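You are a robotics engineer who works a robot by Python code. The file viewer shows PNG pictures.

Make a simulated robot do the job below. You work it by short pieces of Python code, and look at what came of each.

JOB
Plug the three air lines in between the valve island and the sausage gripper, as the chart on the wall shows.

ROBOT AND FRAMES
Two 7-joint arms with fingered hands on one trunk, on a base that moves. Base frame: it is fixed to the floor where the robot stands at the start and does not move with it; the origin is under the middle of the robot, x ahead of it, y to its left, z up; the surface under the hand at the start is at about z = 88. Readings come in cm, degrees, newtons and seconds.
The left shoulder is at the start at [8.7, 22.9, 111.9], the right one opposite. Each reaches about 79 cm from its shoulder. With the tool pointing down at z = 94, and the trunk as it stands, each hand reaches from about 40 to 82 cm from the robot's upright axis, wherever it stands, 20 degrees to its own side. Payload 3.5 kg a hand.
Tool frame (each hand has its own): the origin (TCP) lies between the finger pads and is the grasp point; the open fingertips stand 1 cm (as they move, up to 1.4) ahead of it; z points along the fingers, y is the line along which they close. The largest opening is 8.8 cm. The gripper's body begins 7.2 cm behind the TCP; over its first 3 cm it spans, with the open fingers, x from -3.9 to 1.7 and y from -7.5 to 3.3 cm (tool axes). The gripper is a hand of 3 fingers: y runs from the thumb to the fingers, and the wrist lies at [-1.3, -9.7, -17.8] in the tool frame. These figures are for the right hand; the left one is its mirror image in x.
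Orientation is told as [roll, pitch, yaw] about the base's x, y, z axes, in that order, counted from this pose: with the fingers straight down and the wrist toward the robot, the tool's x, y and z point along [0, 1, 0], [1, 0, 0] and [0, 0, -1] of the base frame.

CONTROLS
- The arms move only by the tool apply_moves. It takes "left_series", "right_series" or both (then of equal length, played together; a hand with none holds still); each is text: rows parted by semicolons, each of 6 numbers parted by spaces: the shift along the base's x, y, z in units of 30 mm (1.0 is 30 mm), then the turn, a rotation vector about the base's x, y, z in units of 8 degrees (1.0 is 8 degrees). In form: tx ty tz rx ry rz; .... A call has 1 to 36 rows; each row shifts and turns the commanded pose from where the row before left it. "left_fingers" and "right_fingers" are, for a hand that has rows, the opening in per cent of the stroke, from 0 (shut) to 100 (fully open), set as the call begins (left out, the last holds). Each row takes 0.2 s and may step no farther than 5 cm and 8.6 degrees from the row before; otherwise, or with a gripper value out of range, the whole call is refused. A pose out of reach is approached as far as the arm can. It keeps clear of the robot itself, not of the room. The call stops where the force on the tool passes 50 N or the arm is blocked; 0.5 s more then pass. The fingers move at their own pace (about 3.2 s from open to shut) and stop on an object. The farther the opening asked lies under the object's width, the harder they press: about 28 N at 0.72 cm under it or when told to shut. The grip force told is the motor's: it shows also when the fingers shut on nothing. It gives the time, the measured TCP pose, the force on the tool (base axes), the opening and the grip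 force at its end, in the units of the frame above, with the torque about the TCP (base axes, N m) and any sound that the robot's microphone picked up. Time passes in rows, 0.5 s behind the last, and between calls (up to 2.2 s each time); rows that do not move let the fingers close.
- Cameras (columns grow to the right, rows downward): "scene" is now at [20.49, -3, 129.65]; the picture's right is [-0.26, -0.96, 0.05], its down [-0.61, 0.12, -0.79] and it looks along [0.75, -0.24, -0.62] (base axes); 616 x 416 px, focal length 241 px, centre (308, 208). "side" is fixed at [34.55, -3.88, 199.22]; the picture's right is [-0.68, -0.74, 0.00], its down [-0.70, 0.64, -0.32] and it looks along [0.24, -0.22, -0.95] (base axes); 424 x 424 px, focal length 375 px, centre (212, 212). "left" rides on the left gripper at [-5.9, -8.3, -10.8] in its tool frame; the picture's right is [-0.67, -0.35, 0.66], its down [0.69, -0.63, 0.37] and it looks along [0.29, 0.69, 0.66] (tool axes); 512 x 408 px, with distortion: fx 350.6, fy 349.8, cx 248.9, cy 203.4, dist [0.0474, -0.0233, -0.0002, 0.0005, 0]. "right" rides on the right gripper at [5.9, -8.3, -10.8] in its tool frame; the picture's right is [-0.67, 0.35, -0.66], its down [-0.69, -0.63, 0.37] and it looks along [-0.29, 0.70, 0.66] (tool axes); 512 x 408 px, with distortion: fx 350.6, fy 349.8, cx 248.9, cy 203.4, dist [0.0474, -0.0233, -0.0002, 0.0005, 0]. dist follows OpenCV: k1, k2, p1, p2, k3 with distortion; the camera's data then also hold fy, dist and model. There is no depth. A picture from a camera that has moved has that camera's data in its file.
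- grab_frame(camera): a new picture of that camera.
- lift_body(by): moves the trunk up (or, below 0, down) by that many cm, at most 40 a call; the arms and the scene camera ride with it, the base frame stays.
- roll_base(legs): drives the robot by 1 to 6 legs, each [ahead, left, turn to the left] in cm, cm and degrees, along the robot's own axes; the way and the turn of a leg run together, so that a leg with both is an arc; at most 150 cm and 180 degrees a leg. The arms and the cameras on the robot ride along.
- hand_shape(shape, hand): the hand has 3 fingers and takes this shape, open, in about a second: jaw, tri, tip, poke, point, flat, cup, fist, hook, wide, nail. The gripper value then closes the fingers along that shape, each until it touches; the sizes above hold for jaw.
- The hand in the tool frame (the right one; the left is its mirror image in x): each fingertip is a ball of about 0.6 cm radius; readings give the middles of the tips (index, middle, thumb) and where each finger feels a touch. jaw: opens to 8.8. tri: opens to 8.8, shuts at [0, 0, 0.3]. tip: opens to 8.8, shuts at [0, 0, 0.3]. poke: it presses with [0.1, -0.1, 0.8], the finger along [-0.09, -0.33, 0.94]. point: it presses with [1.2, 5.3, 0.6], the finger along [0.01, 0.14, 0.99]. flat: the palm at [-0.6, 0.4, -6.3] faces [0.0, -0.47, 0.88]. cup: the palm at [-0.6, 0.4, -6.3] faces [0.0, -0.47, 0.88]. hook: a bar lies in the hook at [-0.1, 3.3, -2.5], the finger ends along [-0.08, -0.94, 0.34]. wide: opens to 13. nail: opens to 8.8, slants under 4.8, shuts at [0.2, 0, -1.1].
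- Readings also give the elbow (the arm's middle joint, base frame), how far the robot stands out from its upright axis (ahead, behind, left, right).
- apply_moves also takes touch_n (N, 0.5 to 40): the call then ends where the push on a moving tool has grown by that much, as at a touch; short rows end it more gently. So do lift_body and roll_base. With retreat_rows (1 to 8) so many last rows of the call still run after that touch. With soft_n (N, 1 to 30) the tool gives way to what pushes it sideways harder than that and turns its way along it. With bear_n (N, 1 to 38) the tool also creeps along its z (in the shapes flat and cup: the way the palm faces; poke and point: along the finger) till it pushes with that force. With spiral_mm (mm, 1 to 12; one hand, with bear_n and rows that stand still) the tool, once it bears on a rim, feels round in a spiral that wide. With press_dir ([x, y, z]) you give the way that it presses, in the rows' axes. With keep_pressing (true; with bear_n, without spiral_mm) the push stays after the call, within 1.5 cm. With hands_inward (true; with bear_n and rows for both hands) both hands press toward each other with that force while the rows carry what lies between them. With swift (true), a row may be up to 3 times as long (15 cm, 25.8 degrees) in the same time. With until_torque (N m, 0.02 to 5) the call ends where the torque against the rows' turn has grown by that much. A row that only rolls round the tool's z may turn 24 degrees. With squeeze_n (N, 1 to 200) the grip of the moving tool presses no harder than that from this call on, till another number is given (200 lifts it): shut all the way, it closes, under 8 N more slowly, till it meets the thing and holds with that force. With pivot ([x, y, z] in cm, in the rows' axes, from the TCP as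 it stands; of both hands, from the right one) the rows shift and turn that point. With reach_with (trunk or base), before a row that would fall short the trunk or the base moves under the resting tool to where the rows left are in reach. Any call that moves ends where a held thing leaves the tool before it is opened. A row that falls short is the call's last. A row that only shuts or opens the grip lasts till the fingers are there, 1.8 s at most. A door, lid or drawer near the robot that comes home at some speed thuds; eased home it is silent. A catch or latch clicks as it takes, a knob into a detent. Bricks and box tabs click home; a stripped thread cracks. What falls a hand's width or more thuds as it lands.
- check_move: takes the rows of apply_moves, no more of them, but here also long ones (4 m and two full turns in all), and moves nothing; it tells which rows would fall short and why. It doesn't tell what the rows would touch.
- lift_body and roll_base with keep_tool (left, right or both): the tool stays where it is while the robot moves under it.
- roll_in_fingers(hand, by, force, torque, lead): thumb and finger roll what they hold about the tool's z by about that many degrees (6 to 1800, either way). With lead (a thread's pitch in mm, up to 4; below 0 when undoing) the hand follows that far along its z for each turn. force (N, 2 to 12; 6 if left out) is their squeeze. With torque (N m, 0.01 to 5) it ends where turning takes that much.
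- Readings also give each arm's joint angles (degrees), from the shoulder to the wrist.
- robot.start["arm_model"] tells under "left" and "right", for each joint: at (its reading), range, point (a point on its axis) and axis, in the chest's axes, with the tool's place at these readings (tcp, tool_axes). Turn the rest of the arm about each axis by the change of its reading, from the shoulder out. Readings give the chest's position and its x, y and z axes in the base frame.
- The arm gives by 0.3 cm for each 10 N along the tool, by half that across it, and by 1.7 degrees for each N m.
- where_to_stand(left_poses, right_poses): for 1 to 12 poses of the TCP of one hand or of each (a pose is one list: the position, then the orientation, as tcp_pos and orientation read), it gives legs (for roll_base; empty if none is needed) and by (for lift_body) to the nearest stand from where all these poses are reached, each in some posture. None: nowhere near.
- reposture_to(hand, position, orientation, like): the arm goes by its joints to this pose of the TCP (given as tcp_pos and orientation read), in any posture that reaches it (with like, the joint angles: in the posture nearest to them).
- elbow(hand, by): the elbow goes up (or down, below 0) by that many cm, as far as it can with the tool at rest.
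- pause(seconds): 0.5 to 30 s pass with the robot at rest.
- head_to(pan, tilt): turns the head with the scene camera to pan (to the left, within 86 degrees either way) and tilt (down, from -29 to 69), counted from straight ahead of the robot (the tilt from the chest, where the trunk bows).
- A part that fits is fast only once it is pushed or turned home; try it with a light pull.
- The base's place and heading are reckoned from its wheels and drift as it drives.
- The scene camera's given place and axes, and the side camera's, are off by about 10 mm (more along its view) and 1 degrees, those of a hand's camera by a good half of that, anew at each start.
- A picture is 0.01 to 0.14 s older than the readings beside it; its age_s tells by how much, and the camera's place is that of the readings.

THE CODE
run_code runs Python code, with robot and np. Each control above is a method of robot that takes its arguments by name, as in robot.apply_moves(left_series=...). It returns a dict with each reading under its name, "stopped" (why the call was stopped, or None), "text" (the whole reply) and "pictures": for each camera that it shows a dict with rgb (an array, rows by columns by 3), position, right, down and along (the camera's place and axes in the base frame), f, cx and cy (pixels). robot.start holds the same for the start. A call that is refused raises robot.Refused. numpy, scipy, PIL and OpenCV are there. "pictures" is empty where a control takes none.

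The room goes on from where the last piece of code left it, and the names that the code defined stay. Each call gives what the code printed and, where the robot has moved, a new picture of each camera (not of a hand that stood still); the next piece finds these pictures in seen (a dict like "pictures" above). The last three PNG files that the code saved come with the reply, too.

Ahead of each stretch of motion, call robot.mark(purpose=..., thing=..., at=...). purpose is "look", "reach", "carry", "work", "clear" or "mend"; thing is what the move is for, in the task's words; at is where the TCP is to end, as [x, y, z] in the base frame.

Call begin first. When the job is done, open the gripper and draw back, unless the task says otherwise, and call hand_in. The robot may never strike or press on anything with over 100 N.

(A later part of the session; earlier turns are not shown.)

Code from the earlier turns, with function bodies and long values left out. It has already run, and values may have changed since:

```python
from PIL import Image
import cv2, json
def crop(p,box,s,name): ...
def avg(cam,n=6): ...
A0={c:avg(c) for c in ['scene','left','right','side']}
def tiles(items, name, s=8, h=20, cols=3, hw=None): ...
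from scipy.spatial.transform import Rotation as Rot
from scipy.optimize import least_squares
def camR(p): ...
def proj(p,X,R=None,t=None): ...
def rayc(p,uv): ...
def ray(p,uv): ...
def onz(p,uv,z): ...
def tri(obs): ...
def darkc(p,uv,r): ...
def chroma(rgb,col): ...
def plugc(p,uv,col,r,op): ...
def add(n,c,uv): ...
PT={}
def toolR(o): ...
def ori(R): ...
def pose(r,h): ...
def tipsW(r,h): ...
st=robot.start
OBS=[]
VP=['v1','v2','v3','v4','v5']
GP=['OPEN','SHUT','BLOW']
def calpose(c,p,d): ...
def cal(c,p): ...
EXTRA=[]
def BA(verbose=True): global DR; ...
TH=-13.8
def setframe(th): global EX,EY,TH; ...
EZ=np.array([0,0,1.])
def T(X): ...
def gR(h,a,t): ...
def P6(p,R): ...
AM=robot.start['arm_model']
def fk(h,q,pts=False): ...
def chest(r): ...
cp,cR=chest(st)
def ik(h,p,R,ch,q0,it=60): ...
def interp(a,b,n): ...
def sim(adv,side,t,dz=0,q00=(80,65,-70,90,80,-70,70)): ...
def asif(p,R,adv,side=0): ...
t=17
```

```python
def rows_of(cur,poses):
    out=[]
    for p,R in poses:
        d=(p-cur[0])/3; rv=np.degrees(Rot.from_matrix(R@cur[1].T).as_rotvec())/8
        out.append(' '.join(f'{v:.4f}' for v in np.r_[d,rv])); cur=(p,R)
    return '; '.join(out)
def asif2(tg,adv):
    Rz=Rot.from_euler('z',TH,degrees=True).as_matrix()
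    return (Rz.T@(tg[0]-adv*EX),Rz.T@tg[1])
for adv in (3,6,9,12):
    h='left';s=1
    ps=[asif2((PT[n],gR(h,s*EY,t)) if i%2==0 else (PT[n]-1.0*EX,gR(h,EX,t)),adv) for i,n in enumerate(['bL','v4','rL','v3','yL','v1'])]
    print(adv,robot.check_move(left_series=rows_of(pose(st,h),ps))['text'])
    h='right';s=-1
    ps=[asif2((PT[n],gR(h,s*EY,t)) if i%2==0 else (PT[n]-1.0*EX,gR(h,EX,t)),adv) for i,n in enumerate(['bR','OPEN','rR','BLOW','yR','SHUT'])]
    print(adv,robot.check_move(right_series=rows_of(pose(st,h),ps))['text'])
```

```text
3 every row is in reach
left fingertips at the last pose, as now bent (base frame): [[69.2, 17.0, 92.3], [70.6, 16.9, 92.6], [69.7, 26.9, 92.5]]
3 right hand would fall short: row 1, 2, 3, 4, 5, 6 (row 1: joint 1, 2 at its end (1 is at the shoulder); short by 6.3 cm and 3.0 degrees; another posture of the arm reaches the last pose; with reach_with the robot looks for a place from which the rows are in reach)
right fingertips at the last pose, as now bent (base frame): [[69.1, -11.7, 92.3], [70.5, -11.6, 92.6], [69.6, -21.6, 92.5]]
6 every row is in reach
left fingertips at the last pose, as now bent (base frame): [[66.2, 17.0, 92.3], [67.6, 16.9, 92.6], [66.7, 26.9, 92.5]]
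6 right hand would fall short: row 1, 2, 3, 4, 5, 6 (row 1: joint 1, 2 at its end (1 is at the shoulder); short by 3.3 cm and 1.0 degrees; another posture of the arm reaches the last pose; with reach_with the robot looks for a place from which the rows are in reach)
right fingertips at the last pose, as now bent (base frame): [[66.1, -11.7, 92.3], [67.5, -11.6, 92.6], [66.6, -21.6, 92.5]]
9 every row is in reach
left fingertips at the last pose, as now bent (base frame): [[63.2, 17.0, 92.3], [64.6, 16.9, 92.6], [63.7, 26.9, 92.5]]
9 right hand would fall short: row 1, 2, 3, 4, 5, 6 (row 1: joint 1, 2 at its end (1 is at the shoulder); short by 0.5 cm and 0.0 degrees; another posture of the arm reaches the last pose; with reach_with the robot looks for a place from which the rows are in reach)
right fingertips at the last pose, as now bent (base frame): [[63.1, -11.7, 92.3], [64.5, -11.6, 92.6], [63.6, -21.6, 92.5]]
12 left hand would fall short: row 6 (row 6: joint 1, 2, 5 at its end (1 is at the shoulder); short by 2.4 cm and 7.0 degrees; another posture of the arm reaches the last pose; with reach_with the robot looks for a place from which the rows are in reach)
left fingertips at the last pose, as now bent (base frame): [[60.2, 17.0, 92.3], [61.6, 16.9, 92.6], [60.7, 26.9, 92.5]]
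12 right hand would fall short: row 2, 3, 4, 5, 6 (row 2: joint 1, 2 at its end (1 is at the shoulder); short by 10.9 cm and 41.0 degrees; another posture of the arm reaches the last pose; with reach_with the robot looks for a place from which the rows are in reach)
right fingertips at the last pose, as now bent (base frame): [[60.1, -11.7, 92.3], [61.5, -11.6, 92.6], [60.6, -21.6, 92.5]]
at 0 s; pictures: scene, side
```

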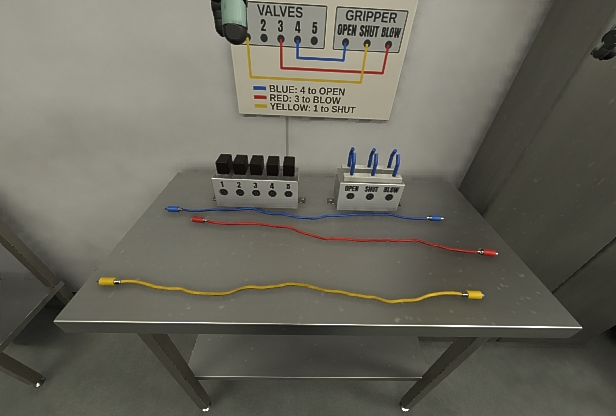

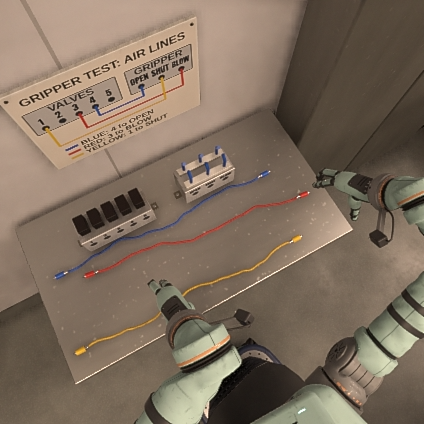

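```python
def L(v): return [float(round(x,2)) for x in v]
robot.mark(purpose='reach',thing='blue air line',at=L(PT['bR']+[0,0,8]))
st=robot.roll_base(legs=[[5.5,-0.3,-13.7]]); print(st['text'])
robot.mark(purpose='look',thing='valve island and sausage gripper',at=L(st['right_tcp_pos']))
st=robot.head_to(pan=0,tilt=28); print(st['text'])
```

```text
time_s: 1.8
left_tcp_pos: [46.12, -14.84, 128.61]
left_orientation: [0.0, 0.0, -14.1]
left_wrist_force: [-1.2, -0.8, -0.8]
left_ft_torque: [-0.01, 0.03, -0.05]
left_width: 8.77
left_gripper_force: 0.0
left_shape: jaw
left_fingertips: [[-0.49, 4.97, 0.16], [0.81, 5.03, 0.3], [-0.08, -5.01, 0.22]]
left_joint angles: [160.1, 40.7, -90.3, 78.4, 148.9, -111.7, 106.6]
left_elbow: [34.8, 16.63, 138.13]
right_tcp_pos: [31.5, -49.49, 128.31]
right_orientation: [0.1, 0.1, -14.0]
right_wrist_force: [0.6, 0.4, -0.2]
right_ft_torque: [-0.03, 0.0, -0.02]
right_width: 8.77
right_gripper_force: 0.1
right_shape: jaw
right_fingertips: [[0.55, 4.83, 0.19], [-0.82, 5.07, 0.3], [-0.01, -4.96, 0.07]]
right_joint angles: [24.2, 117.9, 41.2, 89.0, 157.5, -129.2, 68.5]
right_elbow: [3.48, -51.58, 123.96]
trunk travel left (down, up): [-17.2, 28.3]
robot x, y, heading: [5.33, -1.22, -14.1]
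stands out: [49.3, 24.9, 30.0, 56.8]
chest position: [8.75, -2.05, 109.18]
chest axes: [[0.9479, -0.2377, -0.212], [0.2436, 0.9699, 0.0017], [0.2052, -0.0533, 0.9773]]
head pan, tilt: [-15.4, 26.2]
time_s: 3.0
left_tcp_pos: [46.15, -14.85, 128.59]
left_orientation: [0.0, 0.0, -14.1]
left_wrist_force: [0.8, 0.3, -0.3]
left_ft_torque: [0.03, 0.01, 0.01]
left_width: 8.77
left_gripper_force: 0.1
left_shape: jaw
left_fingertips: [[-0.49, 4.97, 0.16], [0.81, 5.03, 0.3], [-0.08, -5.01, 0.22]]
left_joint angles: [160.1, 40.6, -90.3, 78.3, 148.9, -111.7, 106.6]
left_elbow: [34.8, 16.63, 138.13]
right_tcp_pos: [31.53, -49.49, 128.29]
right_orientation: [0.1, 0.1, -14.0]
right_wrist_force: [0.1, 0.1, -0.3]
right_ft_torque: [0.0, -0.04, 0.0]
right_width: 8.77
right_gripper_force: 0.1
right_shape: jaw
right_fingertips: [[0.55, 4.83, 0.19], [-0.82, 5.07, 0.3], [-0.01, -4.96, 0.07]]
right_joint angles: [24.1, 117.9, 41.2, 89.0, 157.4, -129.2, 68.4]
right_elbow: [3.48, -51.58, 123.96]
trunk travel left (down, up): [-17.2, 28.3]
robot x, y, heading: [5.32, -1.21, -14.1]
stands out: [49.3, 24.9, 30.0, 56.8]
chest position: [8.75, -2.04, 109.18]
chest axes: [[0.9479, -0.2377, -0.212], [0.2435, 0.9699, 0.0016], [0.2052, -0.0532, 0.9773]]
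head pan, tilt: [-0.1, 27.9]
at 3 s; pictures: scene, right, left, side
```

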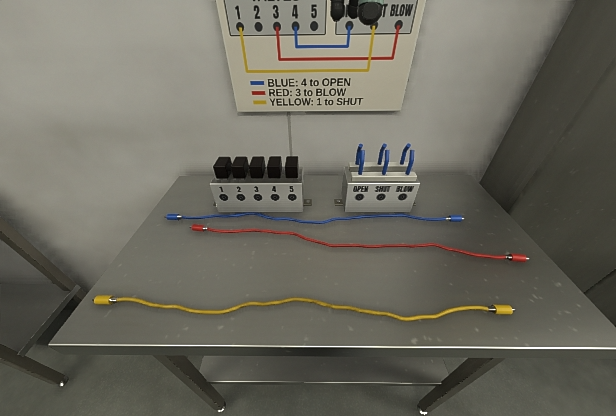

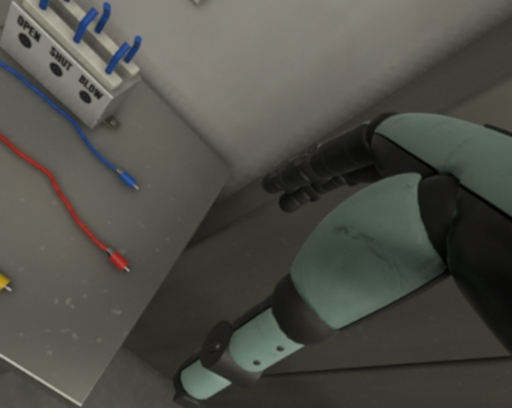

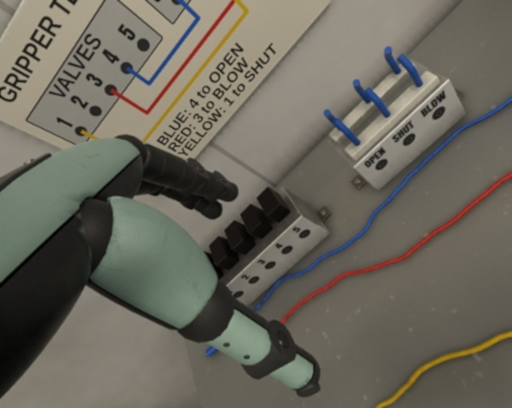

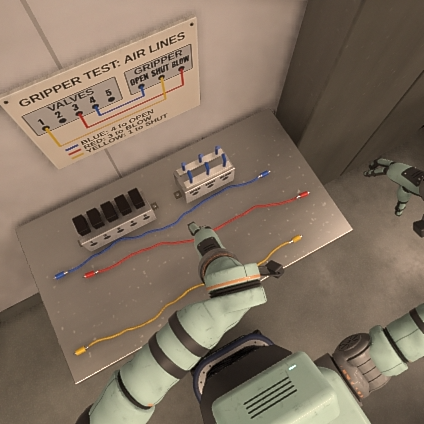

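```python
CUR_EP=1
from PIL import ImageDraw
def scale(p,X): return p['f']/((X-p['position'])@camR(p)[:,2])
def auto(c,p,names,tol=5,do=True):
    q=cal(c,p);H,W=p['rgb'].shape[:2]
    for n in names:
        uv=proj(q,PT[n]); s=scale(q,PT[n])
        if s<0 or not(1.3*s<uv[0]<W-1.3*s and 1.3*s<uv[1]<H-1.3*s): continue
        m=darkc(p,uv,int(1.7*s+.5)) if n in VP+GP else plugc(p,uv,n[0],int(2.8*s),1.1*s)
        ok=np.linalg.norm(m-uv)<tol
        print(c,n,m,m-uv,ok)
        if ok and do: OBS.append((c,p,n,m,max(0.3,0.035*s),CUR_EP))
A1={c:avg(c) for c in ['scene','left','right']}
PL=['bL','rL','yL','bR','rR','yR']
auto('scene',A1['scene'],VP+GP+PL);auto('left',A1['left'],VP[1:]+GP);auto('right',A1['right'],GP+['bR','rR'])
BA(VP+GP+PL+['vBL'])
tiles([(A1['scene'],proj(cal('scene',A1['scene']),PT[n])) for n in PL],'a.png',s=10)
```

```text
scene v1 [223.8  197.37] [ 1.86 -0.23] True
scene v2 [240.87 197.35] [ 1.81 -0.15] True
scene v3 [257.98 197.33] [ 1.8  -0.07] True
scene v4 [275.08 197.28] [ 1.77 -0.02] True
scene v5 [292.23 197.26] [1.78 0.06] True
scene OPEN [359.53 197.09] [1.71 0.31] True
scene SHUT [381.01 197.01] [1.72 0.38] True
scene BLOW [402.55 196.94] [1.77 0.47] True
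scene bL [171.79 216.71] [ 1.58 -0.24] True
scene rL [197.29 227.63] [ 1.62 -0.21] True
scene yL [101.96 299.89] [ 1.72 -1.09] True
scene bR [456.29 218.3 ] [2.3  0.87] True
scene rR [519.22 257.83] [2.72 1.33] True
scene yR [504.06 309.58] [2.71 1.32] True
left v2 [254.01 280.08] [ 2.22 -1.68] True
left v3 [270.23 265.3 ] [ 2.33 -1.57] True
left v4 [287.08 249.93] [ 2.46 -1.52] True
left v5 [304.69 233.91] [ 2.69 -1.54] True
left OPEN [381.5 164.5] [ 3.41 -1.36] True
left SHUT [409.12 139.63] [ 3.7  -1.26] True
left BLOW [438.74 113.08] [ 4.18 -1.2 ] True
right OPEN [25.05 40.67] [2.65 2.61] True
right SHUT [56.13 69.69] [2.41 2.68] True
right BLOW [85.28 97.06] [2.12 2.86] True
right bR [127.78 179.37] [1.23 2.98] True
right rR [118.74 260.92] [0.65 3.45] True
cost 42.36427812717787 203 drift [ 0.07 -0.07  0.4 ]
scene [ 0.19 -0.69 -0.02 -0.25  0.25  1.33]
side [-0.22  0.01 -0.39  0.09 -0.1   0.22]
left [-0.12  0.15 -0.33 -0.1  -0.01 -0.72]
right [-0.11  0.09  0.78 -0.08  0.3   0.18]
BLOW [ 66.14 -39.31  92.43] [0.57 0.23 0.63]
OPEN [ 68.68 -29.16  92.43] [0.58 0.22 0.63]
SHUT [ 67.41 -34.23  92.43] [0.57 0.22 0.63]
bL [77.56 16.52 88.4 ] [0.66 0.55 0.67]
bR [ 59.76 -51.06  88.43] [0.53 0.31 0.67]
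rL [71.87  9.93 88.43] [0.6  0.47 0.67]
rR [ 46.36 -55.18  88.42] [0.42 0.34 0.67]
v1 [76.85  3.13 92.39] [0.64 0.42 0.64]
v2 [75.82 -0.95 92.39] [0.63 0.38 0.64]
v3 [74.79 -5.04 92.39] [0.62 0.34 0.64]
v4 [73.76 -9.12 92.39] [0.61 0.31 0.64]
v5 [ 72.73 -13.2   92.39] [0.6  0.28 0.64]
vBL [77.47  5.39 87.65] [0.65 0.45 0.69]
yL [56.63 24.48 88.49] [0.47 0.58 0.67]
yR [ 38.06 -42.95  88.45] [0.34 0.25 0.67]
outliers [('right', 'v4', array([-0.21, -1.65])), ('right', 'v5', array([0.38, 0.66]))]
at 3 s; pictures: a.png
```

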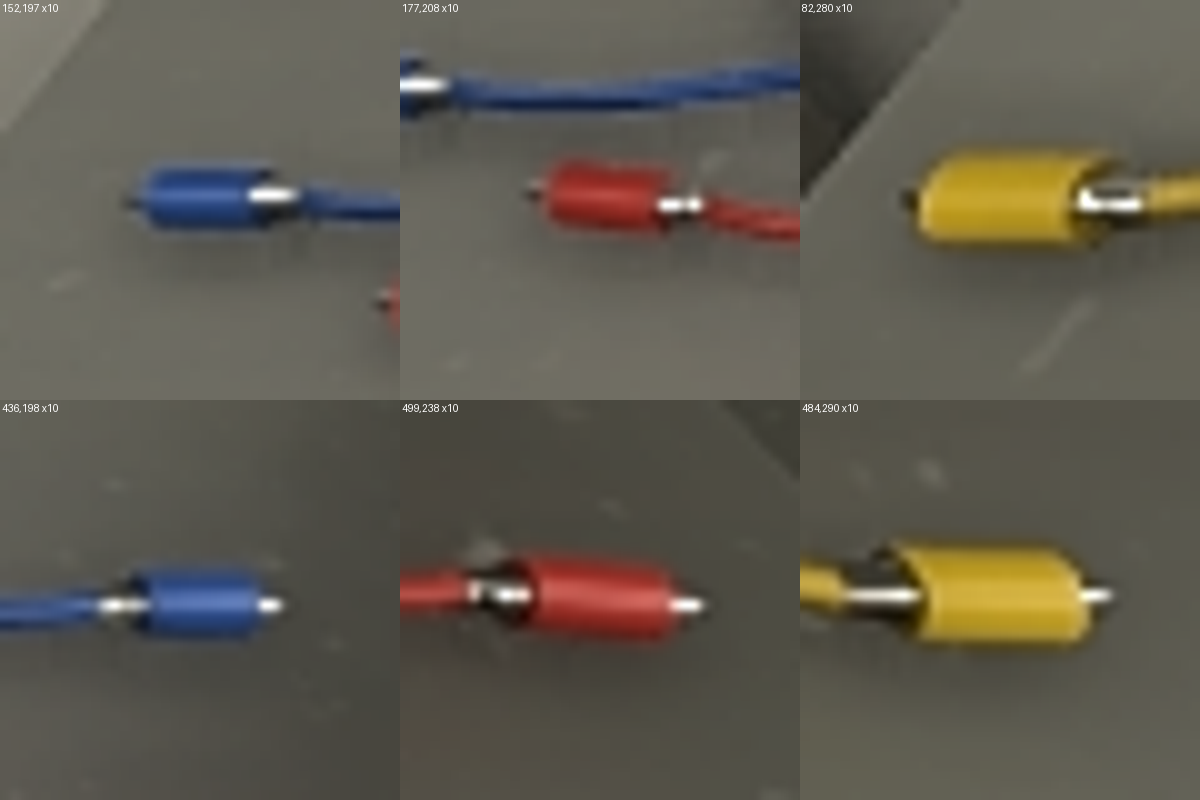

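```python
d=PT['v1']-PT['BLOW']; setframe(np.degrees(np.arctan2(d[1],d[0]))-90); print(TH)
TILT=17
preR=(PT['bR']+8*EZ-0.5*EX,gR('right',-EY,TILT)); preL=(PT['bL']+8*EZ-0.5*EX,gR('left',EY,TILT))
ch=chest(st)
for h,pre in(('right',preR),('left',preL)):
    q1,e,el=ik(h,*pre,ch,(85,66,-66,86,80,-80,62)); print(q1,e)
    if h=='right': qR=q1
    q0=np.array(st[h+'_joint angles'])
    for s in np.linspace(0,1,9):
        p,R,J=fk(h,q0+(q1-q0)*s,True); print(T(ch[0]+ch[1]@p),ori(ch[1]@R),T(ch[0]+ch[1]@J[3][0]))
ps=[preL]+[(PT[n],gR('left',EY,t)) if i%2==0 else (PT[n]-1.0*EX,gR('left',EX,t)) for i,n in enumerate(['bL','v4','rL','v3','yL','v1'])]
print(robot.check_move(left_series=rows_of(pose(st,'left'),ps)))
```

```text
-14.162069141661775
[ 86.58  72.33 -65.4   88.41  84.38 -84.47  59.81] 0.0004607669619794352
[ 42.29 -40.14 128.51] [ -0.17  -0.11 -14.01] [ 15.81 -49.3  124.33]
[ 45.41 -44.12 124.73] [  4.24   0.52 -21.09] [ 16.62 -50.76 121.57]
[ 48.87 -46.8  120.15] [  6.92   2.08 -26.1 ] [ 18.16 -51.72 118.87]
[ 52.62 -47.93 115.16] [  7.57   3.8  -29.01] [ 20.35 -52.12 116.42]
[ 56.5  -47.47 110.17] [  6.2    5.02 -29.89] [ 23.05 -51.92 114.39]
[ 60.32 -45.59 105.56] [  2.92   5.28 -28.82] [ 26.11 -51.09 112.91]
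[ 63.91 -42.6  101.63] [ -2.09   4.4  -25.85] [ 29.31 -49.67 112.07]
[ 67.13 -38.9   98.56] [ -8.74   2.48 -20.96] [ 32.48 -47.71 111.93]
[ 69.93 -34.89  96.43] [-17.    -0.   -14.16] [ 35.4  -45.28 112.49]
[ 87.26  70.32 -65.61  86.31  84.1  -84.66  59.49] 0.00045216113399971906
[ 47.91  -3.05 128.9 ] [  0.02  -0.04 -14.13] [ 29.59  24.16 137.85]
[ 53.05  -0.24 126.29] [ -0.82   0.9  -15.63] [ 33.1   26.68 135.18]
[ 57.85   3.16 123.04] [ -1.23   1.27 -16.46] [ 35.89  29.34 132.06]
[ 62.12   7.15 119.22] [ -0.95   1.2  -16.68] [ 37.89  32.09 128.62]
[ 65.72  11.74 114.94] [  0.26   0.85 -16.4 ] [ 39.07  34.89 125.03]
[ 68.47  16.91 110.32] [  2.57   0.37 -15.78] [ 39.42  37.66 121.46]
[ 70.26  22.58 105.54] [  6.1   -0.05 -15.06] [ 38.98  40.35 118.05]
[ 70.99  28.65 100.83] [ 10.92  -0.25 -14.45] [ 37.83  42.91 114.96]
[70.65 34.99 96.4 ] [ 17.    -0.   -14.16] [ 36.06  45.28 112.32]
{'stopped': None, 'text': 'every row is in reach\nleft fingertips at the last pose, as now bent (base frame): [[74.0, -1.1, 92.2], [75.3, -1.6, 92.5], [76.9, 8.4, 92.5]]', 'every row is in reach': '', 'left fingertips at the last pose, as now bent (base frame)': [[74.0, -1.1, 92.2], [75.3, -1.6, 92.5], [76.9, 8.4, 92.5]], 'pictures': {}}
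at 3 s; pictures: scene, side
```

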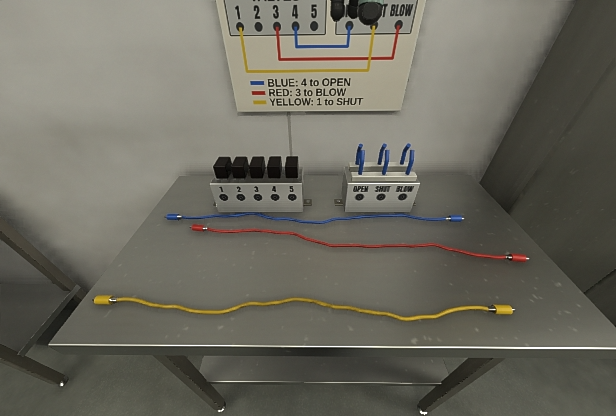

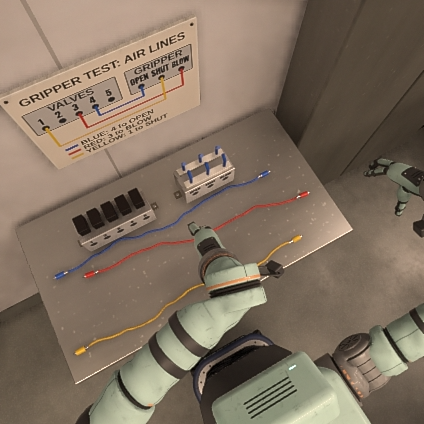

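```python
from scipy.interpolate import PchipInterpolator
def dist(a,b,sp,sr):
    return max(np.linalg.norm(b[0]-a[0])/sp,np.degrees(Rot.from_matrix(b[1]@a[1].T).magnitude())/sr,1e-3)
def nrows(cur,wps,sp,sr):
    W=[cur]+list(wps); return sum(dist(a,b,sp,sr) for a,b in zip(W,W[1:]))
def path(cur,wps,n,sp=3.2,sr=6):
    W=[cur]+list(wps); s=np.r_[0,np.cumsum([dist(a,b,sp,sr) for a,b in zip(W,W[1:])])]; s/=s[-1]
    Y=np.array([np.r_[p,Rot.from_matrix(R@cur[1].T).as_rotvec()] for p,R in W]); f=PchipInterpolator(s,Y)
    w=np.ones(n)
    if n>=4: w[0]=.6;w[-1]=.45;w[-2]=.85
    u=np.minimum(np.cumsum(w)/w.sum(),1)
    return [(y[:3],Rot.from_rotvec(y[3:]).as_matrix()@cur[1]) for y in f(u)]
def brief(r,hs=('left','right')):
    print('t',r.get('time_s'),'stopped',r['stopped'])
    for h in hs:
        print(h,'T',T(r[h+'_tcp_pos']),r[h+'_orientation'],'F',T(r[h+'_wrist_force']),'w',r[h+'_width'],'g',r[h+'_gripper_force'],r[h+'_fingertips'],'q',r[h+'_joint angles'])
    for k in r:
        if k not in robot.start: print('  ',k,':',r[k])
def go(left=None,right=None,sp=3.2,sr=6,n=None,hold=0,dry=False,frm=None,**kw):
    global st
    H={h:w for h,w in(('left',left),('right',right)) if w is not None}
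    cur={h:(frm or {}).get(h) or pose(st,h) for h in H}
    n=n or int(np.ceil(max(nrows(cur[h],w,sp,sr) for h,w in H.items())+0.8))
    ser={}
    for h,w in H.items():
        ps=path(cur[h],w,n,sp,sr); ser[h+'_series']=rows_of(cur[h],ps+[ps[-1]]*hold)
        if dry:
            for p,R in ps: print(h,T(p),ori(R))
    c=robot.check_move(**ser)['text']
    if dry or 'every row is in reach' not in c: print(n,c); return None
    st=robot.apply_moves(**ser,**kw); brief(st,H); return st
robot.mark(purpose='reach',thing='blue air line, valve end',at=L(preL[0]))
go(left=[preL],left_fingers=45)
robot.mark(purpose='reach',thing='blue air line, gripper end',at=L(preR[0]))
st=robot.reposture_to(hand='right',position=L(preR[0]),orientation=L(ori(preR[1])),like=L(qR)); brief(st)
print(T(preL[0]),T(preR[0]))
```

```text
t 7.1 stopped None
left T [70.7  34.94 96.53] [17.0, -0.2, -14.3] F [-0.1  0.8 -0.9] w 4.02 g 0.0 [[-0.45, 2.62, 0.32], [0.87, 2.54, 0.29], [-0.01, -2.65, 0.23]] q [99.3, 73.3, -83.3, 87.9, 87.1, -76.4, 60.9]
   left joints allow a turn about the tool's z of : [80.0, -110.0]
t 10.4 stopped None
left T [70.73 34.95 96.56] [17.0, -0.1, -14.2] F [-0.39 -0.1   0.2 ] w 4.02 g 0.0 [[-0.45, 2.62, 0.32], [0.87, 2.54, 0.29], [-0.01, -2.65, 0.23]] q [99.2, 73.3, -83.3, 88.1, 87.0, -76.3, 61.1]
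right T [ 69.93 -34.94  96.5 ] [-17.0, 0.0, -14.1] F [ 0.82  0.41 -0.2 ] w 8.78 g 0.0 [[0.55, 4.83, 0.19], [-0.82, 5.07, 0.3], [-0.01, -4.96, 0.07]] q [86.1, 73.1, -64.3, 89.8, 84.6, -85.4, 60.2]
[70.66 34.99 96.4 ] [ 69.93 -34.89  96.43]
at 10 s; pictures: scene, right, left, side
```

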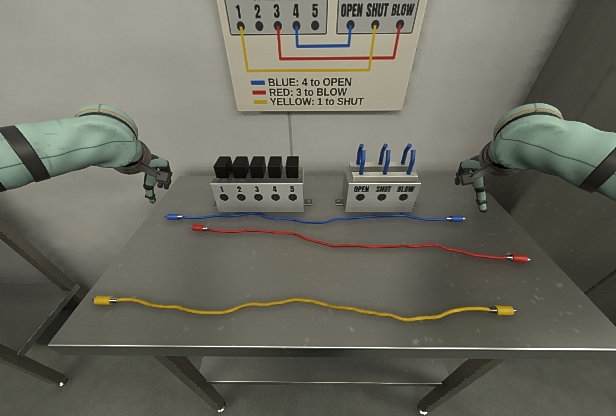

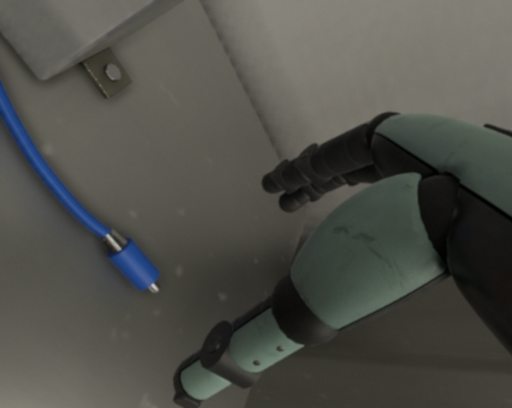

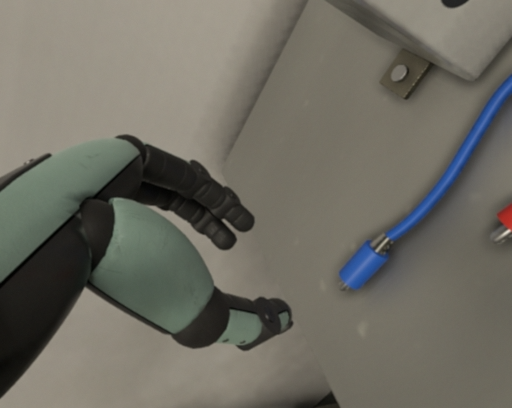

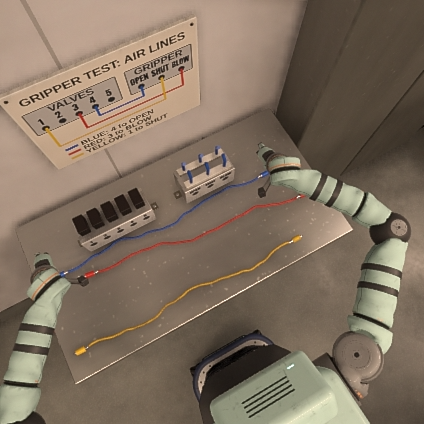

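```python
A2={c:avg(c) for c in ['scene','left','right']}; st2=st
auto('scene',A2['scene'],VP+GP+PL);auto('left',A2['left'],['bL'],tol=15);auto('right',A2['right'],['bR'],tol=15)
tiles([(A2['left'],(365,262)),(A2['right'],(133,262))],'a.png',s=7,h=45,cols=2)
tiles([(A2['left'],(474,80)),(A2['right'],(42,80)),(A2['left'],(232,228)),(A2['right'],(282,193)),(A2['scene'],(155,188)),(A2['scene'],(472,195))],'b.png',s=8,h=25)
for h in ['left','right']: print(h,proj(cal(h,A2[h]),tipsW(st,h)),proj(cal('scene',A2['scene']),tipsW(st,h)))
print(proj(cal('left',A2['left']),PT['vBL']),proj(cal('right',A2['right']),PT['gBR']))
```

```text
scene v1 [224.11 197.35] [-0.07 -0.01] True
scene v2 [241.32 197.34] [ 0.   -0.01] True
scene v3 [258.43 197.33] [-0.05 -0.02] True
scene v4 [275.6  197.32] [-0.06 -0.02] True
scene v5 [292.8 197.3] [-0.06 -0.03] True
scene OPEN [360.3  197.27] [-0.18  0.03] True
scene SHUT [381.8  197.24] [-0.25  0.03] True
scene BLOW [403.43 197.22] [-0.23  0.04] True
scene bL [172.08 216.6 ] [-0.14  0.08] True
scene rL [197.37 227.55] [-0.34 -0.02] True
scene yL [101.95 300.33] [-0.27 -0.  ] True
scene bR [457.3  218.62] [0.03 0.03] True
scene rR [520.71 258.46] [0.15 0.03] True
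scene yR [505.44 310.48] [-0.03 -0.12] True
left bL [361.06 267.48] [-5.45 -0.82] True
right bR [136.52 266.97] [7.1 1.6] True
left [[244.67 220.69]
 [227.15 239.1 ]
 [281.4  317.73]] [[165.76 185.77]
 [159.57 184.5 ]
 [152.37 198.9 ]]
right [[271.95 185.32]
 [289.09 201.53]
 [193.92 384.84]] [[459.77 181.95]
 [465.52 180.32]
 [485.63 207.77]]
[482.15  79.17] [34.39 79.08]
at 10 s; pictures: a.png, b.png
```

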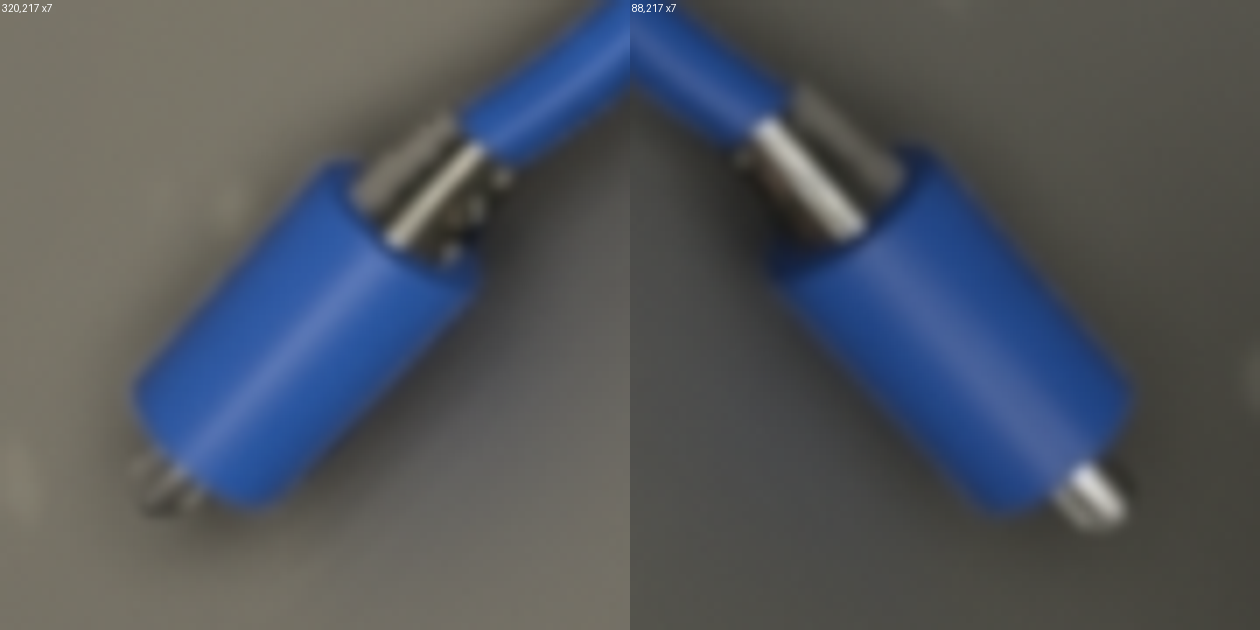

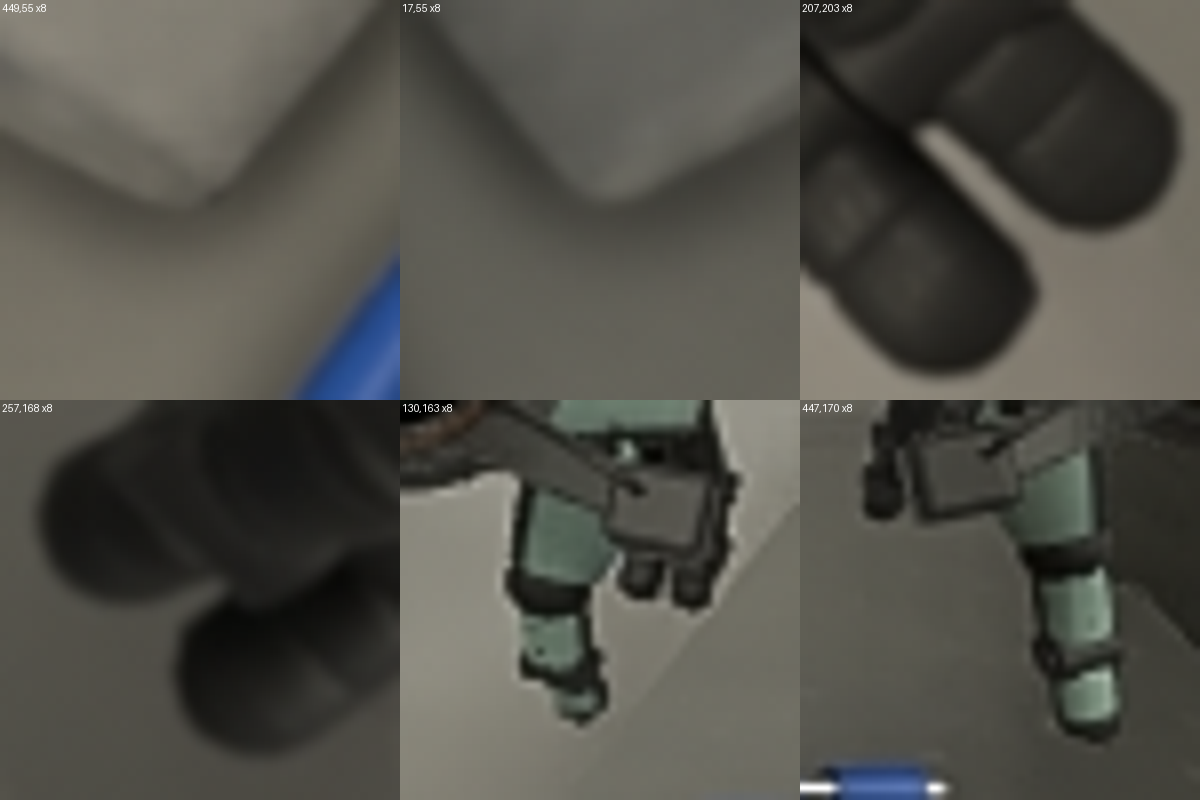

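```python
OBS[:]=[o for o in OBS if not(o[1] is A2['left'] or o[1] is A2['right'])]
def outline(p,uv,col,r,th=None):
    u,v=int(round(uv[0])),int(round(uv[1]));k=4;u0=max(u-r,0);v0=max(v-r,0)
    a=cv2.resize(p['rgb'][v0:v+r+1,u0:u+r+1].astype(np.float32),None,fx=k,fy=k,interpolation=cv2.INTER_CUBIC)
    g=chroma(a,col)/(a.mean(2)+12)
    lo=np.percentile(g,30);hi=np.percentile(g,98.5)
    m=(g>lo+(th or 0.45)*(hi-lo)).astype(np.uint8)
    cs,_=cv2.findContours(m,cv2.RETR_EXTERNAL,cv2.CHAIN_APPROX_NONE)
    P=np.vstack([c[:,0,:] for c in cs if len(c)>20])[::3]
    return (P+.5)/k+(u0,v0)
def cylpts(c,a,r,s0,s1,n=40):
    a=a/np.linalg.norm(a);u=np.cross(a,[0.01,0.02,1]);u/=np.linalg.norm(u);w=np.cross(a,u);t=np.linspace(0,2*np.pi,n,endpoint=False)
    ring=r*(np.outer(np.cos(t),u)+np.outer(np.sin(t),w)); return np.vstack([c+a*s0+ring,c+a*s1+ring])
def hull(q,X): return cv2.convexHull(proj(q,X).astype(np.float32)*1.0,returnPoints=False)[:,0]
def sdist(q,X,P):
    U=proj(q,X);H=U[hull(q,X)];E=np.roll(H,-1,0)-H;N=np.stack([E[:,1],-E[:,0]],1);N/=np.linalg.norm(N,axis=1)[:,None]+1e-12
    if ((H.mean(0)-H[0])@N[0])>0:N=-N
    return (P@N.T-(H*N).sum(1)).max(1)
def dirv(yaw,el): 
    y,e=np.radians([yaw,el]); return (EX*np.cos(y)+EY*np.sin(y))*np.cos(e)+EZ*np.sin(e)
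RAD,LEN,PIN=0.8,2.6,0.9
def overlay(items,name,h=45,s=7,cols=2):
    W=2*h*s; out=Image.new('RGB',(W*cols,W*((len(items)+cols-1)//cols)))
    for i,it in enumerate(items):
        q,c,a,P=it[:4]; hh=it[4] if len(it)>4 else h; ss=W/(2*hh)
        u,v=proj(q,c).round().astype(int);o=np.array([u-hh,v-hh])
        im=Image.fromarray(q['rgb']).crop((u-hh,v-hh,u+hh,v+hh)).resize((W,W),Image.BICUBIC);d=ImageDraw.Draw(im)
        for X,col in((cylpts(c,a,RAD,-LEN/2,LEN/2),(0,255,0)),(cylpts(c,a,.3,LEN/2,LEN/2+PIN),(255,0,255))):
            U=(proj(q,X)[hull(q,X)]-o)*ss; d.line([tuple(x) for x in U]+[tuple(U[0])],fill=col)
        if P is not None:
            for x in (P-o)*ss: d.point(tuple(x),fill=(255,255,255))
        out.paste(im,((i%cols)*W,(i//cols)*W))
    out.save(name)
def fit_lying(c,p,n,yaw0,z,free=False):
    q=cal(c,p);uv=proj(q,PT[n]);s=scale(q,PT[n]);P=outline(p,uv,n[0],int(2.8*s))
    x=np.r_[PT[n][:2],yaw0,RAD,LEN]
    def f(x,P):
        r,l=(x[3],x[4]) if free else (RAD,LEN)
        return sdist(q,cylpts(np.r_[x[:2],z],dirv(x[2],0),r,-l/2,l/2),P)
    for thr,fs in((.7*s,3),(4,1),(1.5,.5)):
        Q=P[np.abs(f(x,P))<thr]; x=least_squares(f,x,args=(Q,),loss='cauchy',f_scale=fs,x_scale=[1,1,20,1,1]).x
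    C=np.r_[x[:2],z]; print(n,T(C),x[2:],len(Q),f(x,Q).std())
    return q,C,dirv(x[2],0),Q
fl=fit_lying('left',A2['left'],'bL',90,PT['bL'][2],True);fr=fit_lying('right',A2['right'],'bR',-90,PT['bR'][2],True)
OBS.append(('left',A2['left'],'bL',proj(fl[0],fl[1]),.6,1));OBS.append(('right',A2['right'],'bR',proj(fr[0],fr[1]),.6,1))
OBS.append(('left',A2['left'],'vBL',np.array([473.5,82.5]),1.5,1));OBS.append(('right',A2['right'],'gBR',np.array([42,82.]),1.5,1))
tl=tipsW(st,'left');tr=tipsW(st,'right')
for X,uv in zip(tl,[(243.2,220.8),(224.8,238)]): OBS.append(('left',A2['left'],X,np.array(uv),2,1))
for X,uv in zip(tl,[(166.2,186.3),(160,185.2)]): OBS.append(('scene',A2['scene'],X,np.array(uv),.5,1))
BA(VP+GP+PL+['vBL'])
fl=fit_lying('left',A2['left'],'bL',90,PT['bL'][2],True);fr=fit_lying('right',A2['right'],'bR',-90,PT['bR'][2],True)
overlay([fl,fr],'a.png')
```

```text
bL [71.44 35.04 88.4 ] [89.21  0.74  2.56] 144 0.32942232560347706
bR [ 70.68 -35.13  88.43] [-90.25   0.75   2.51] 146 0.41688534054661497
cost 48.879765481134044 247 drift [ 0.07 -0.07  0.38]
scene [ 0.3  -0.59  0.04 -0.32  0.29  1.2 ]
side [-0.13  0.03 -0.27  0.09 -0.01 -0.17]
left [ 0.08  0.03 -0.34 -0.05  0.1  -0.89]
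right [-0.17  0.41  0.83 -0.22  0.32 -0.1 ]
BLOW [ 66.21 -39.44  92.43] [0.18 0.1  0.17]
OPEN [ 68.78 -29.25  92.43] [0.18 0.09 0.17]
SHUT [ 67.5  -34.34  92.43] [0.18 0.09 0.17]
bL [77.75 16.55 88.4 ] [0.2  0.1  0.18]
bR [ 59.79 -51.24  88.43] [0.17 0.13 0.17]
rL [72.03  9.99 88.43] [0.19 0.1  0.18]
rR [ 46.3  -55.32  88.43] [0.16 0.14 0.18]
v1 [77.03  3.15 92.4 ] [0.2  0.08 0.17]
v2 [75.99 -0.95 92.4 ] [0.19 0.07 0.17]
v3 [74.95 -5.05 92.4 ] [0.19 0.07 0.17]
v4 [73.91 -9.15 92.4 ] [0.19 0.07 0.17]
v5 [ 72.87 -13.24  92.4 ] [0.19 0.07 0.17]
vBL [77.74  5.49 87.56] [0.19 0.08 0.19]
yL [56.74 24.58 88.47] [0.17 0.15 0.19]
yR [ 38.   -43.    88.45] [0.14 0.13 0.18]
outliers [('right', 'v4', array([-0.26, -1.81]))]
bL [71.35 35.04 88.4 ] [89.07  0.75  2.56] 142 0.3098533718314687
bR [ 70.53 -35.07  88.43] [-90.26   0.75   2.53] 148 0.43386085486486087
at 10 s; pictures: a.png
```

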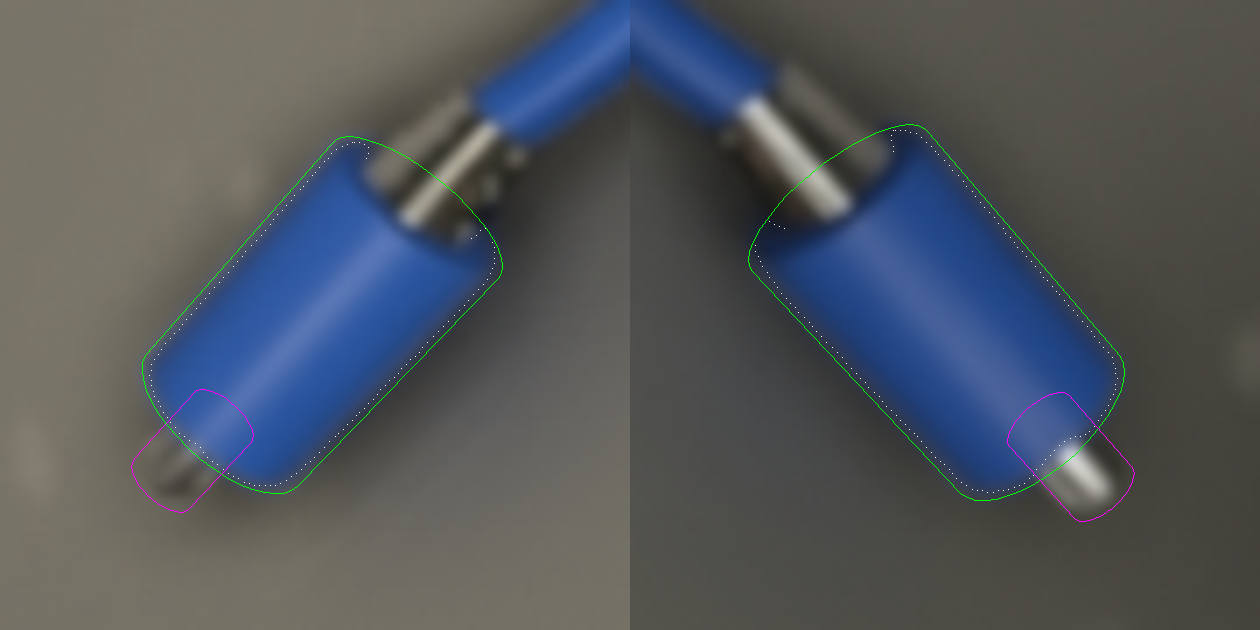

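```python
RAD,LEN,PIN=0.75,2.55,0.85
def grasp(h,c,a,dz=0.33): return (c-0.55*a+dz*EZ,gR(h,a,TILT))
gL=grasp('left',fl[1],fl[2],0.65); gRr=grasp('right',fr[1],fr[2],0.65)
robot.mark(purpose='reach',thing='blue air line, both plugs',at=L(gL[0]))
go(left=[(gL[0]+2.5*EZ,gL[1]),gL],right=[(gRr[0]+2.5*EZ,gRr[1]),gRr],n=8,left_fingers=36,right_fingers=36)
print(T(gL[0]),T(gRr[0]))
A3={c:avg(c) for c in ['left','right']}; st3=st
overlay([(cal('left',A3['left']),fl[1],fl[2],None),(cal('right',A3['right']),fr[1],fr[2],None)],'a.png',h=75,s=4)
```

```text
t 12.4 stopped None
left T [71.   34.51 89.19] [17.1, -0.1, -15.1] F [1.16 1.12 4.2 ] w 3.18 g 0.1 [[-0.52, 2.22, 0.33], [0.91, 2.15, 0.28], [-0.01, -2.21, 0.39]] q [91.4, 69.6, -84.2, 86.7, 77.3, -68.8, 63.6]
right T [ 70.31 -34.52  89.18] [-17.0, 0.0, -14.6] F [1.21 0.92 2.9 ] w 3.14 g 0.0 [[0.53, 2.18, 0.26], [-0.94, 2.13, 0.3], [0.01, -2.28, 0.26]] q [79.2, 69.1, -65.9, 88.3, 74.9, -78.4, 62.9]
   left_touch : [[-0.83, 2.25, 0.97], None, None]
   right_touch : [[0.84, 2.3, 0.98], None, None]
   left joints allow a turn about the tool's z of : [80.0, -110.0]
   right joints allow a turn about the tool's z of : [90.0, -90.0]
[71.34 34.49 89.05] [ 70.53 -34.52  89.08]
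at 12 s; pictures: scene, right, left, side, a.png
```

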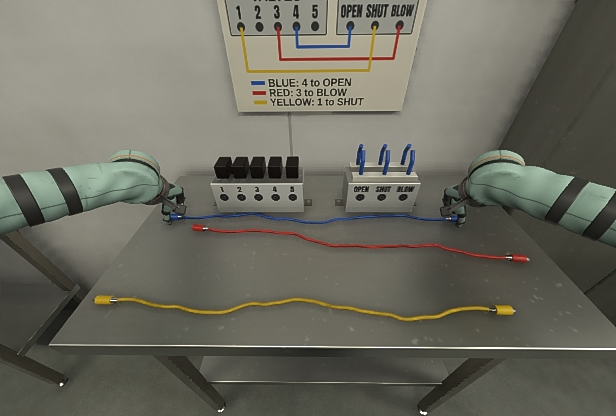

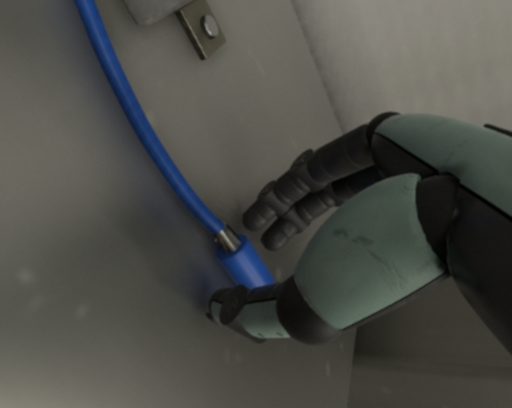

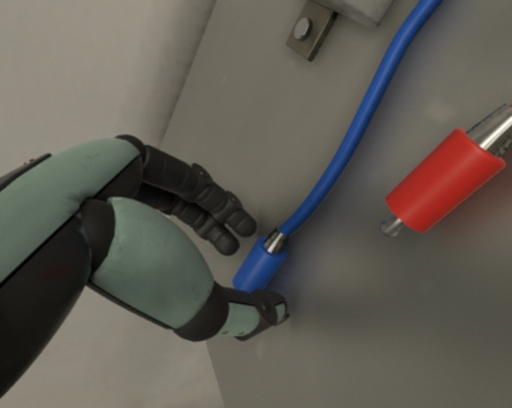

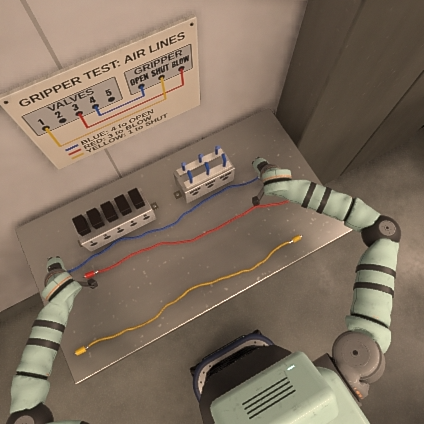

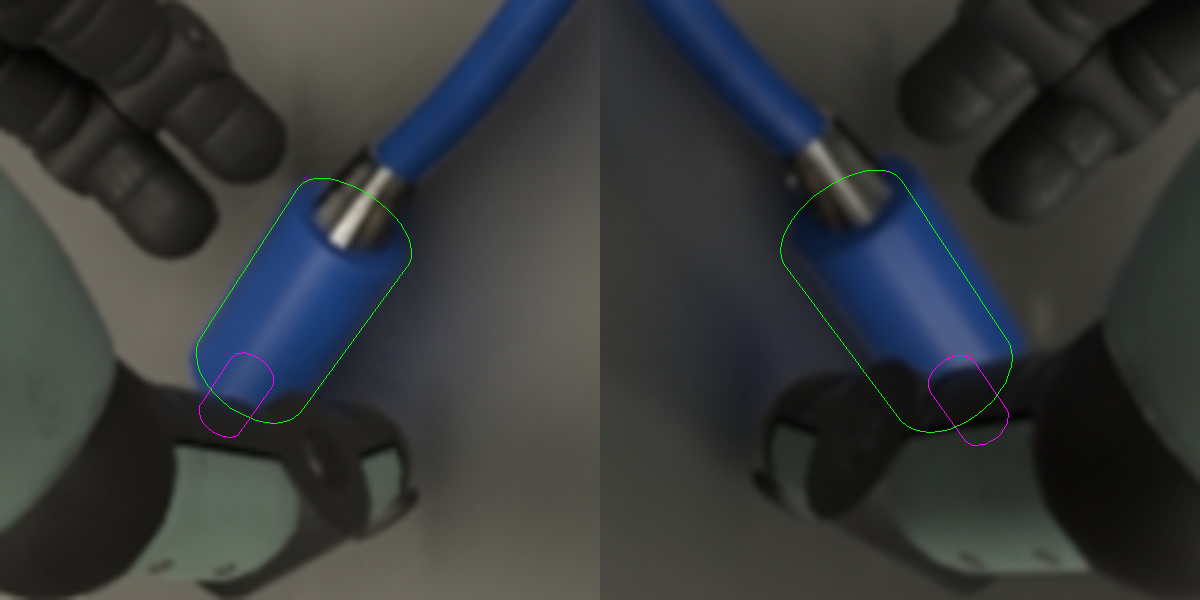

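```python
for h in ('left','right'):
    p,R=pose(st,h); print(p+R@np.array(st[h+'_touch'][0]))
ZP=88.75
EXTRA.append(lambda P:(np.mean([P[n][2] for n in PL])-ZP)/0.04)
for it in range(2):
    OBS[:]=[o for o in OBS if not(o[1] is A3['left'] or o[1] is A3['right'])]
    if it==0: BA([])
    F=[]
    for c,n,y in(('left','bL',90),('right','bR',-90),('left','rL',85)):
        f=fit_lying(c,A3[c],n,y,ZP,n=='rL');F.append(f); OBS.append((c,A3[c],n,proj(f[0],f[1]),1.0,1))
    BA(VP+GP+PL if it else [])
overlay(F,'a.png',h=75,s=3,cols=3)
for n in PL+VP+GP: print(n,T(PT[n]))
```

```text
[79.33 15.01 88.02]
[ 62.09 -50.75  88.  ]
cost 50.49858780480137 248 drift [ 0.05 -0.08  0.39]
scene [ 0.26 -0.6   0.   -0.24  0.17  1.08]
side [-0.17  0.06 -0.33  0.13 -0.01 -0.08]
left [ 0.04  0.   -0.38 -0.03  0.09 -1.05]
right [-0.08  0.37  0.81 -0.16  0.38 -0.2 ]
outliers [('right', 'v4', array([-0.25, -1.75]))]
bL [70.96 34.78 88.75] [90.72  0.75  2.55] 146 0.3669370084449595
bR [ 70.51 -34.39  88.75] [-90.49   0.75   2.55] 131 0.46008635158022054
rL [67.1  27.11 88.75] [82.6   0.73  2.51] 321 0.339207653852494
cost 70.4052847200959 254 drift [ 0.05 -0.06  0.38]
scene [ 0.24 -0.64 -0.05 -0.22  0.11  1.12]
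side [-0.15  0.05 -0.41  0.09 -0.05 -0.12]
left [ 0.04  0.   -0.45 -0.07  0.09 -1.01]
right [ 0.09  0.34  0.82 -0.05  0.5  -0.13]
outliers [('right', 'v4', array([-0.23, -1.56])), ('right', 'v5', array([0.36, 0.71])), ('right', 'bR', array([1.29, 4.72]))]
bL [71.02 34.82 88.75] [90.77  0.75  2.55] 146 0.35925822820148384
bR [ 70.57 -34.55  88.75] [-90.38   0.75   2.55] 128 0.40845505298279927
rL [67.16 27.14 88.75] [82.67  0.73  2.52] 323 0.36292363447049447
cost 70.69851243317909 254 drift [ 0.05 -0.06  0.38]
scene [ 0.24 -0.64 -0.05 -0.22  0.11  1.12]
side [-0.15  0.05 -0.41  0.09 -0.05 -0.12]
left [ 0.04  0.   -0.45 -0.07  0.09 -1.01]
right [ 0.09  0.34  0.82 -0.05  0.5  -0.13]
BLOW [ 66.15 -39.39  92.68] [0.14 0.09 0.08]
OPEN [ 68.68 -29.22  92.69] [0.14 0.08 0.08]
SHUT [ 67.41 -34.31  92.69] [0.14 0.09 0.08]
bL [77.5  16.44 88.68] [0.11 0.07 0.07]
bR [ 59.78 -51.18  88.67] [0.15 0.11 0.07]
rL [71.79  9.89 88.73] [0.11 0.07 0.07]
rR [ 46.31 -55.27  88.71] [0.15 0.13 0.07]
v1 [76.82  3.1  92.66] [0.13 0.07 0.08]
v2 [75.79 -0.99 92.66] [0.13 0.07 0.08]
v3 [74.76 -5.08 92.66] [0.13 0.07 0.08]
v4 [73.74 -9.16 92.66] [0.13 0.07 0.08]
v5 [ 72.71 -13.24  92.66] [0.13 0.07 0.08]
yL [56.55 24.41 88.77] [0.13 0.1  0.08]
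yR [ 38.02 -43.03  88.72] [0.14 0.12 0.07]
outliers [('right', 'v4', array([-0.23, -1.56])), ('right', 'v5', array([0.36, 0.71])), ('right', 'bR', array([1.31, 4.78]))]
bL [71.12 34.9  88.68]
rL [67.19 27.15 88.73]
yL [48.86 37.5  88.77]
bR [ 70.49 -35.    88.67]
rR [ 58.43 -42.26  88.71]
yR [ 47.4  -32.42  88.72]
v1 [73.72 21.8  92.66]
v2 [73.73 17.58 92.66]
v3 [73.73 13.37 92.66]
v4 [73.74  9.16 92.66]
v5 [73.74  4.95 92.66]
OPEN [ 73.74 -11.53  92.69]
SHUT [ 73.76 -16.77  92.69]
BLOW [ 73.77 -22.01  92.68]
at 12 s; pictures: a.png
```

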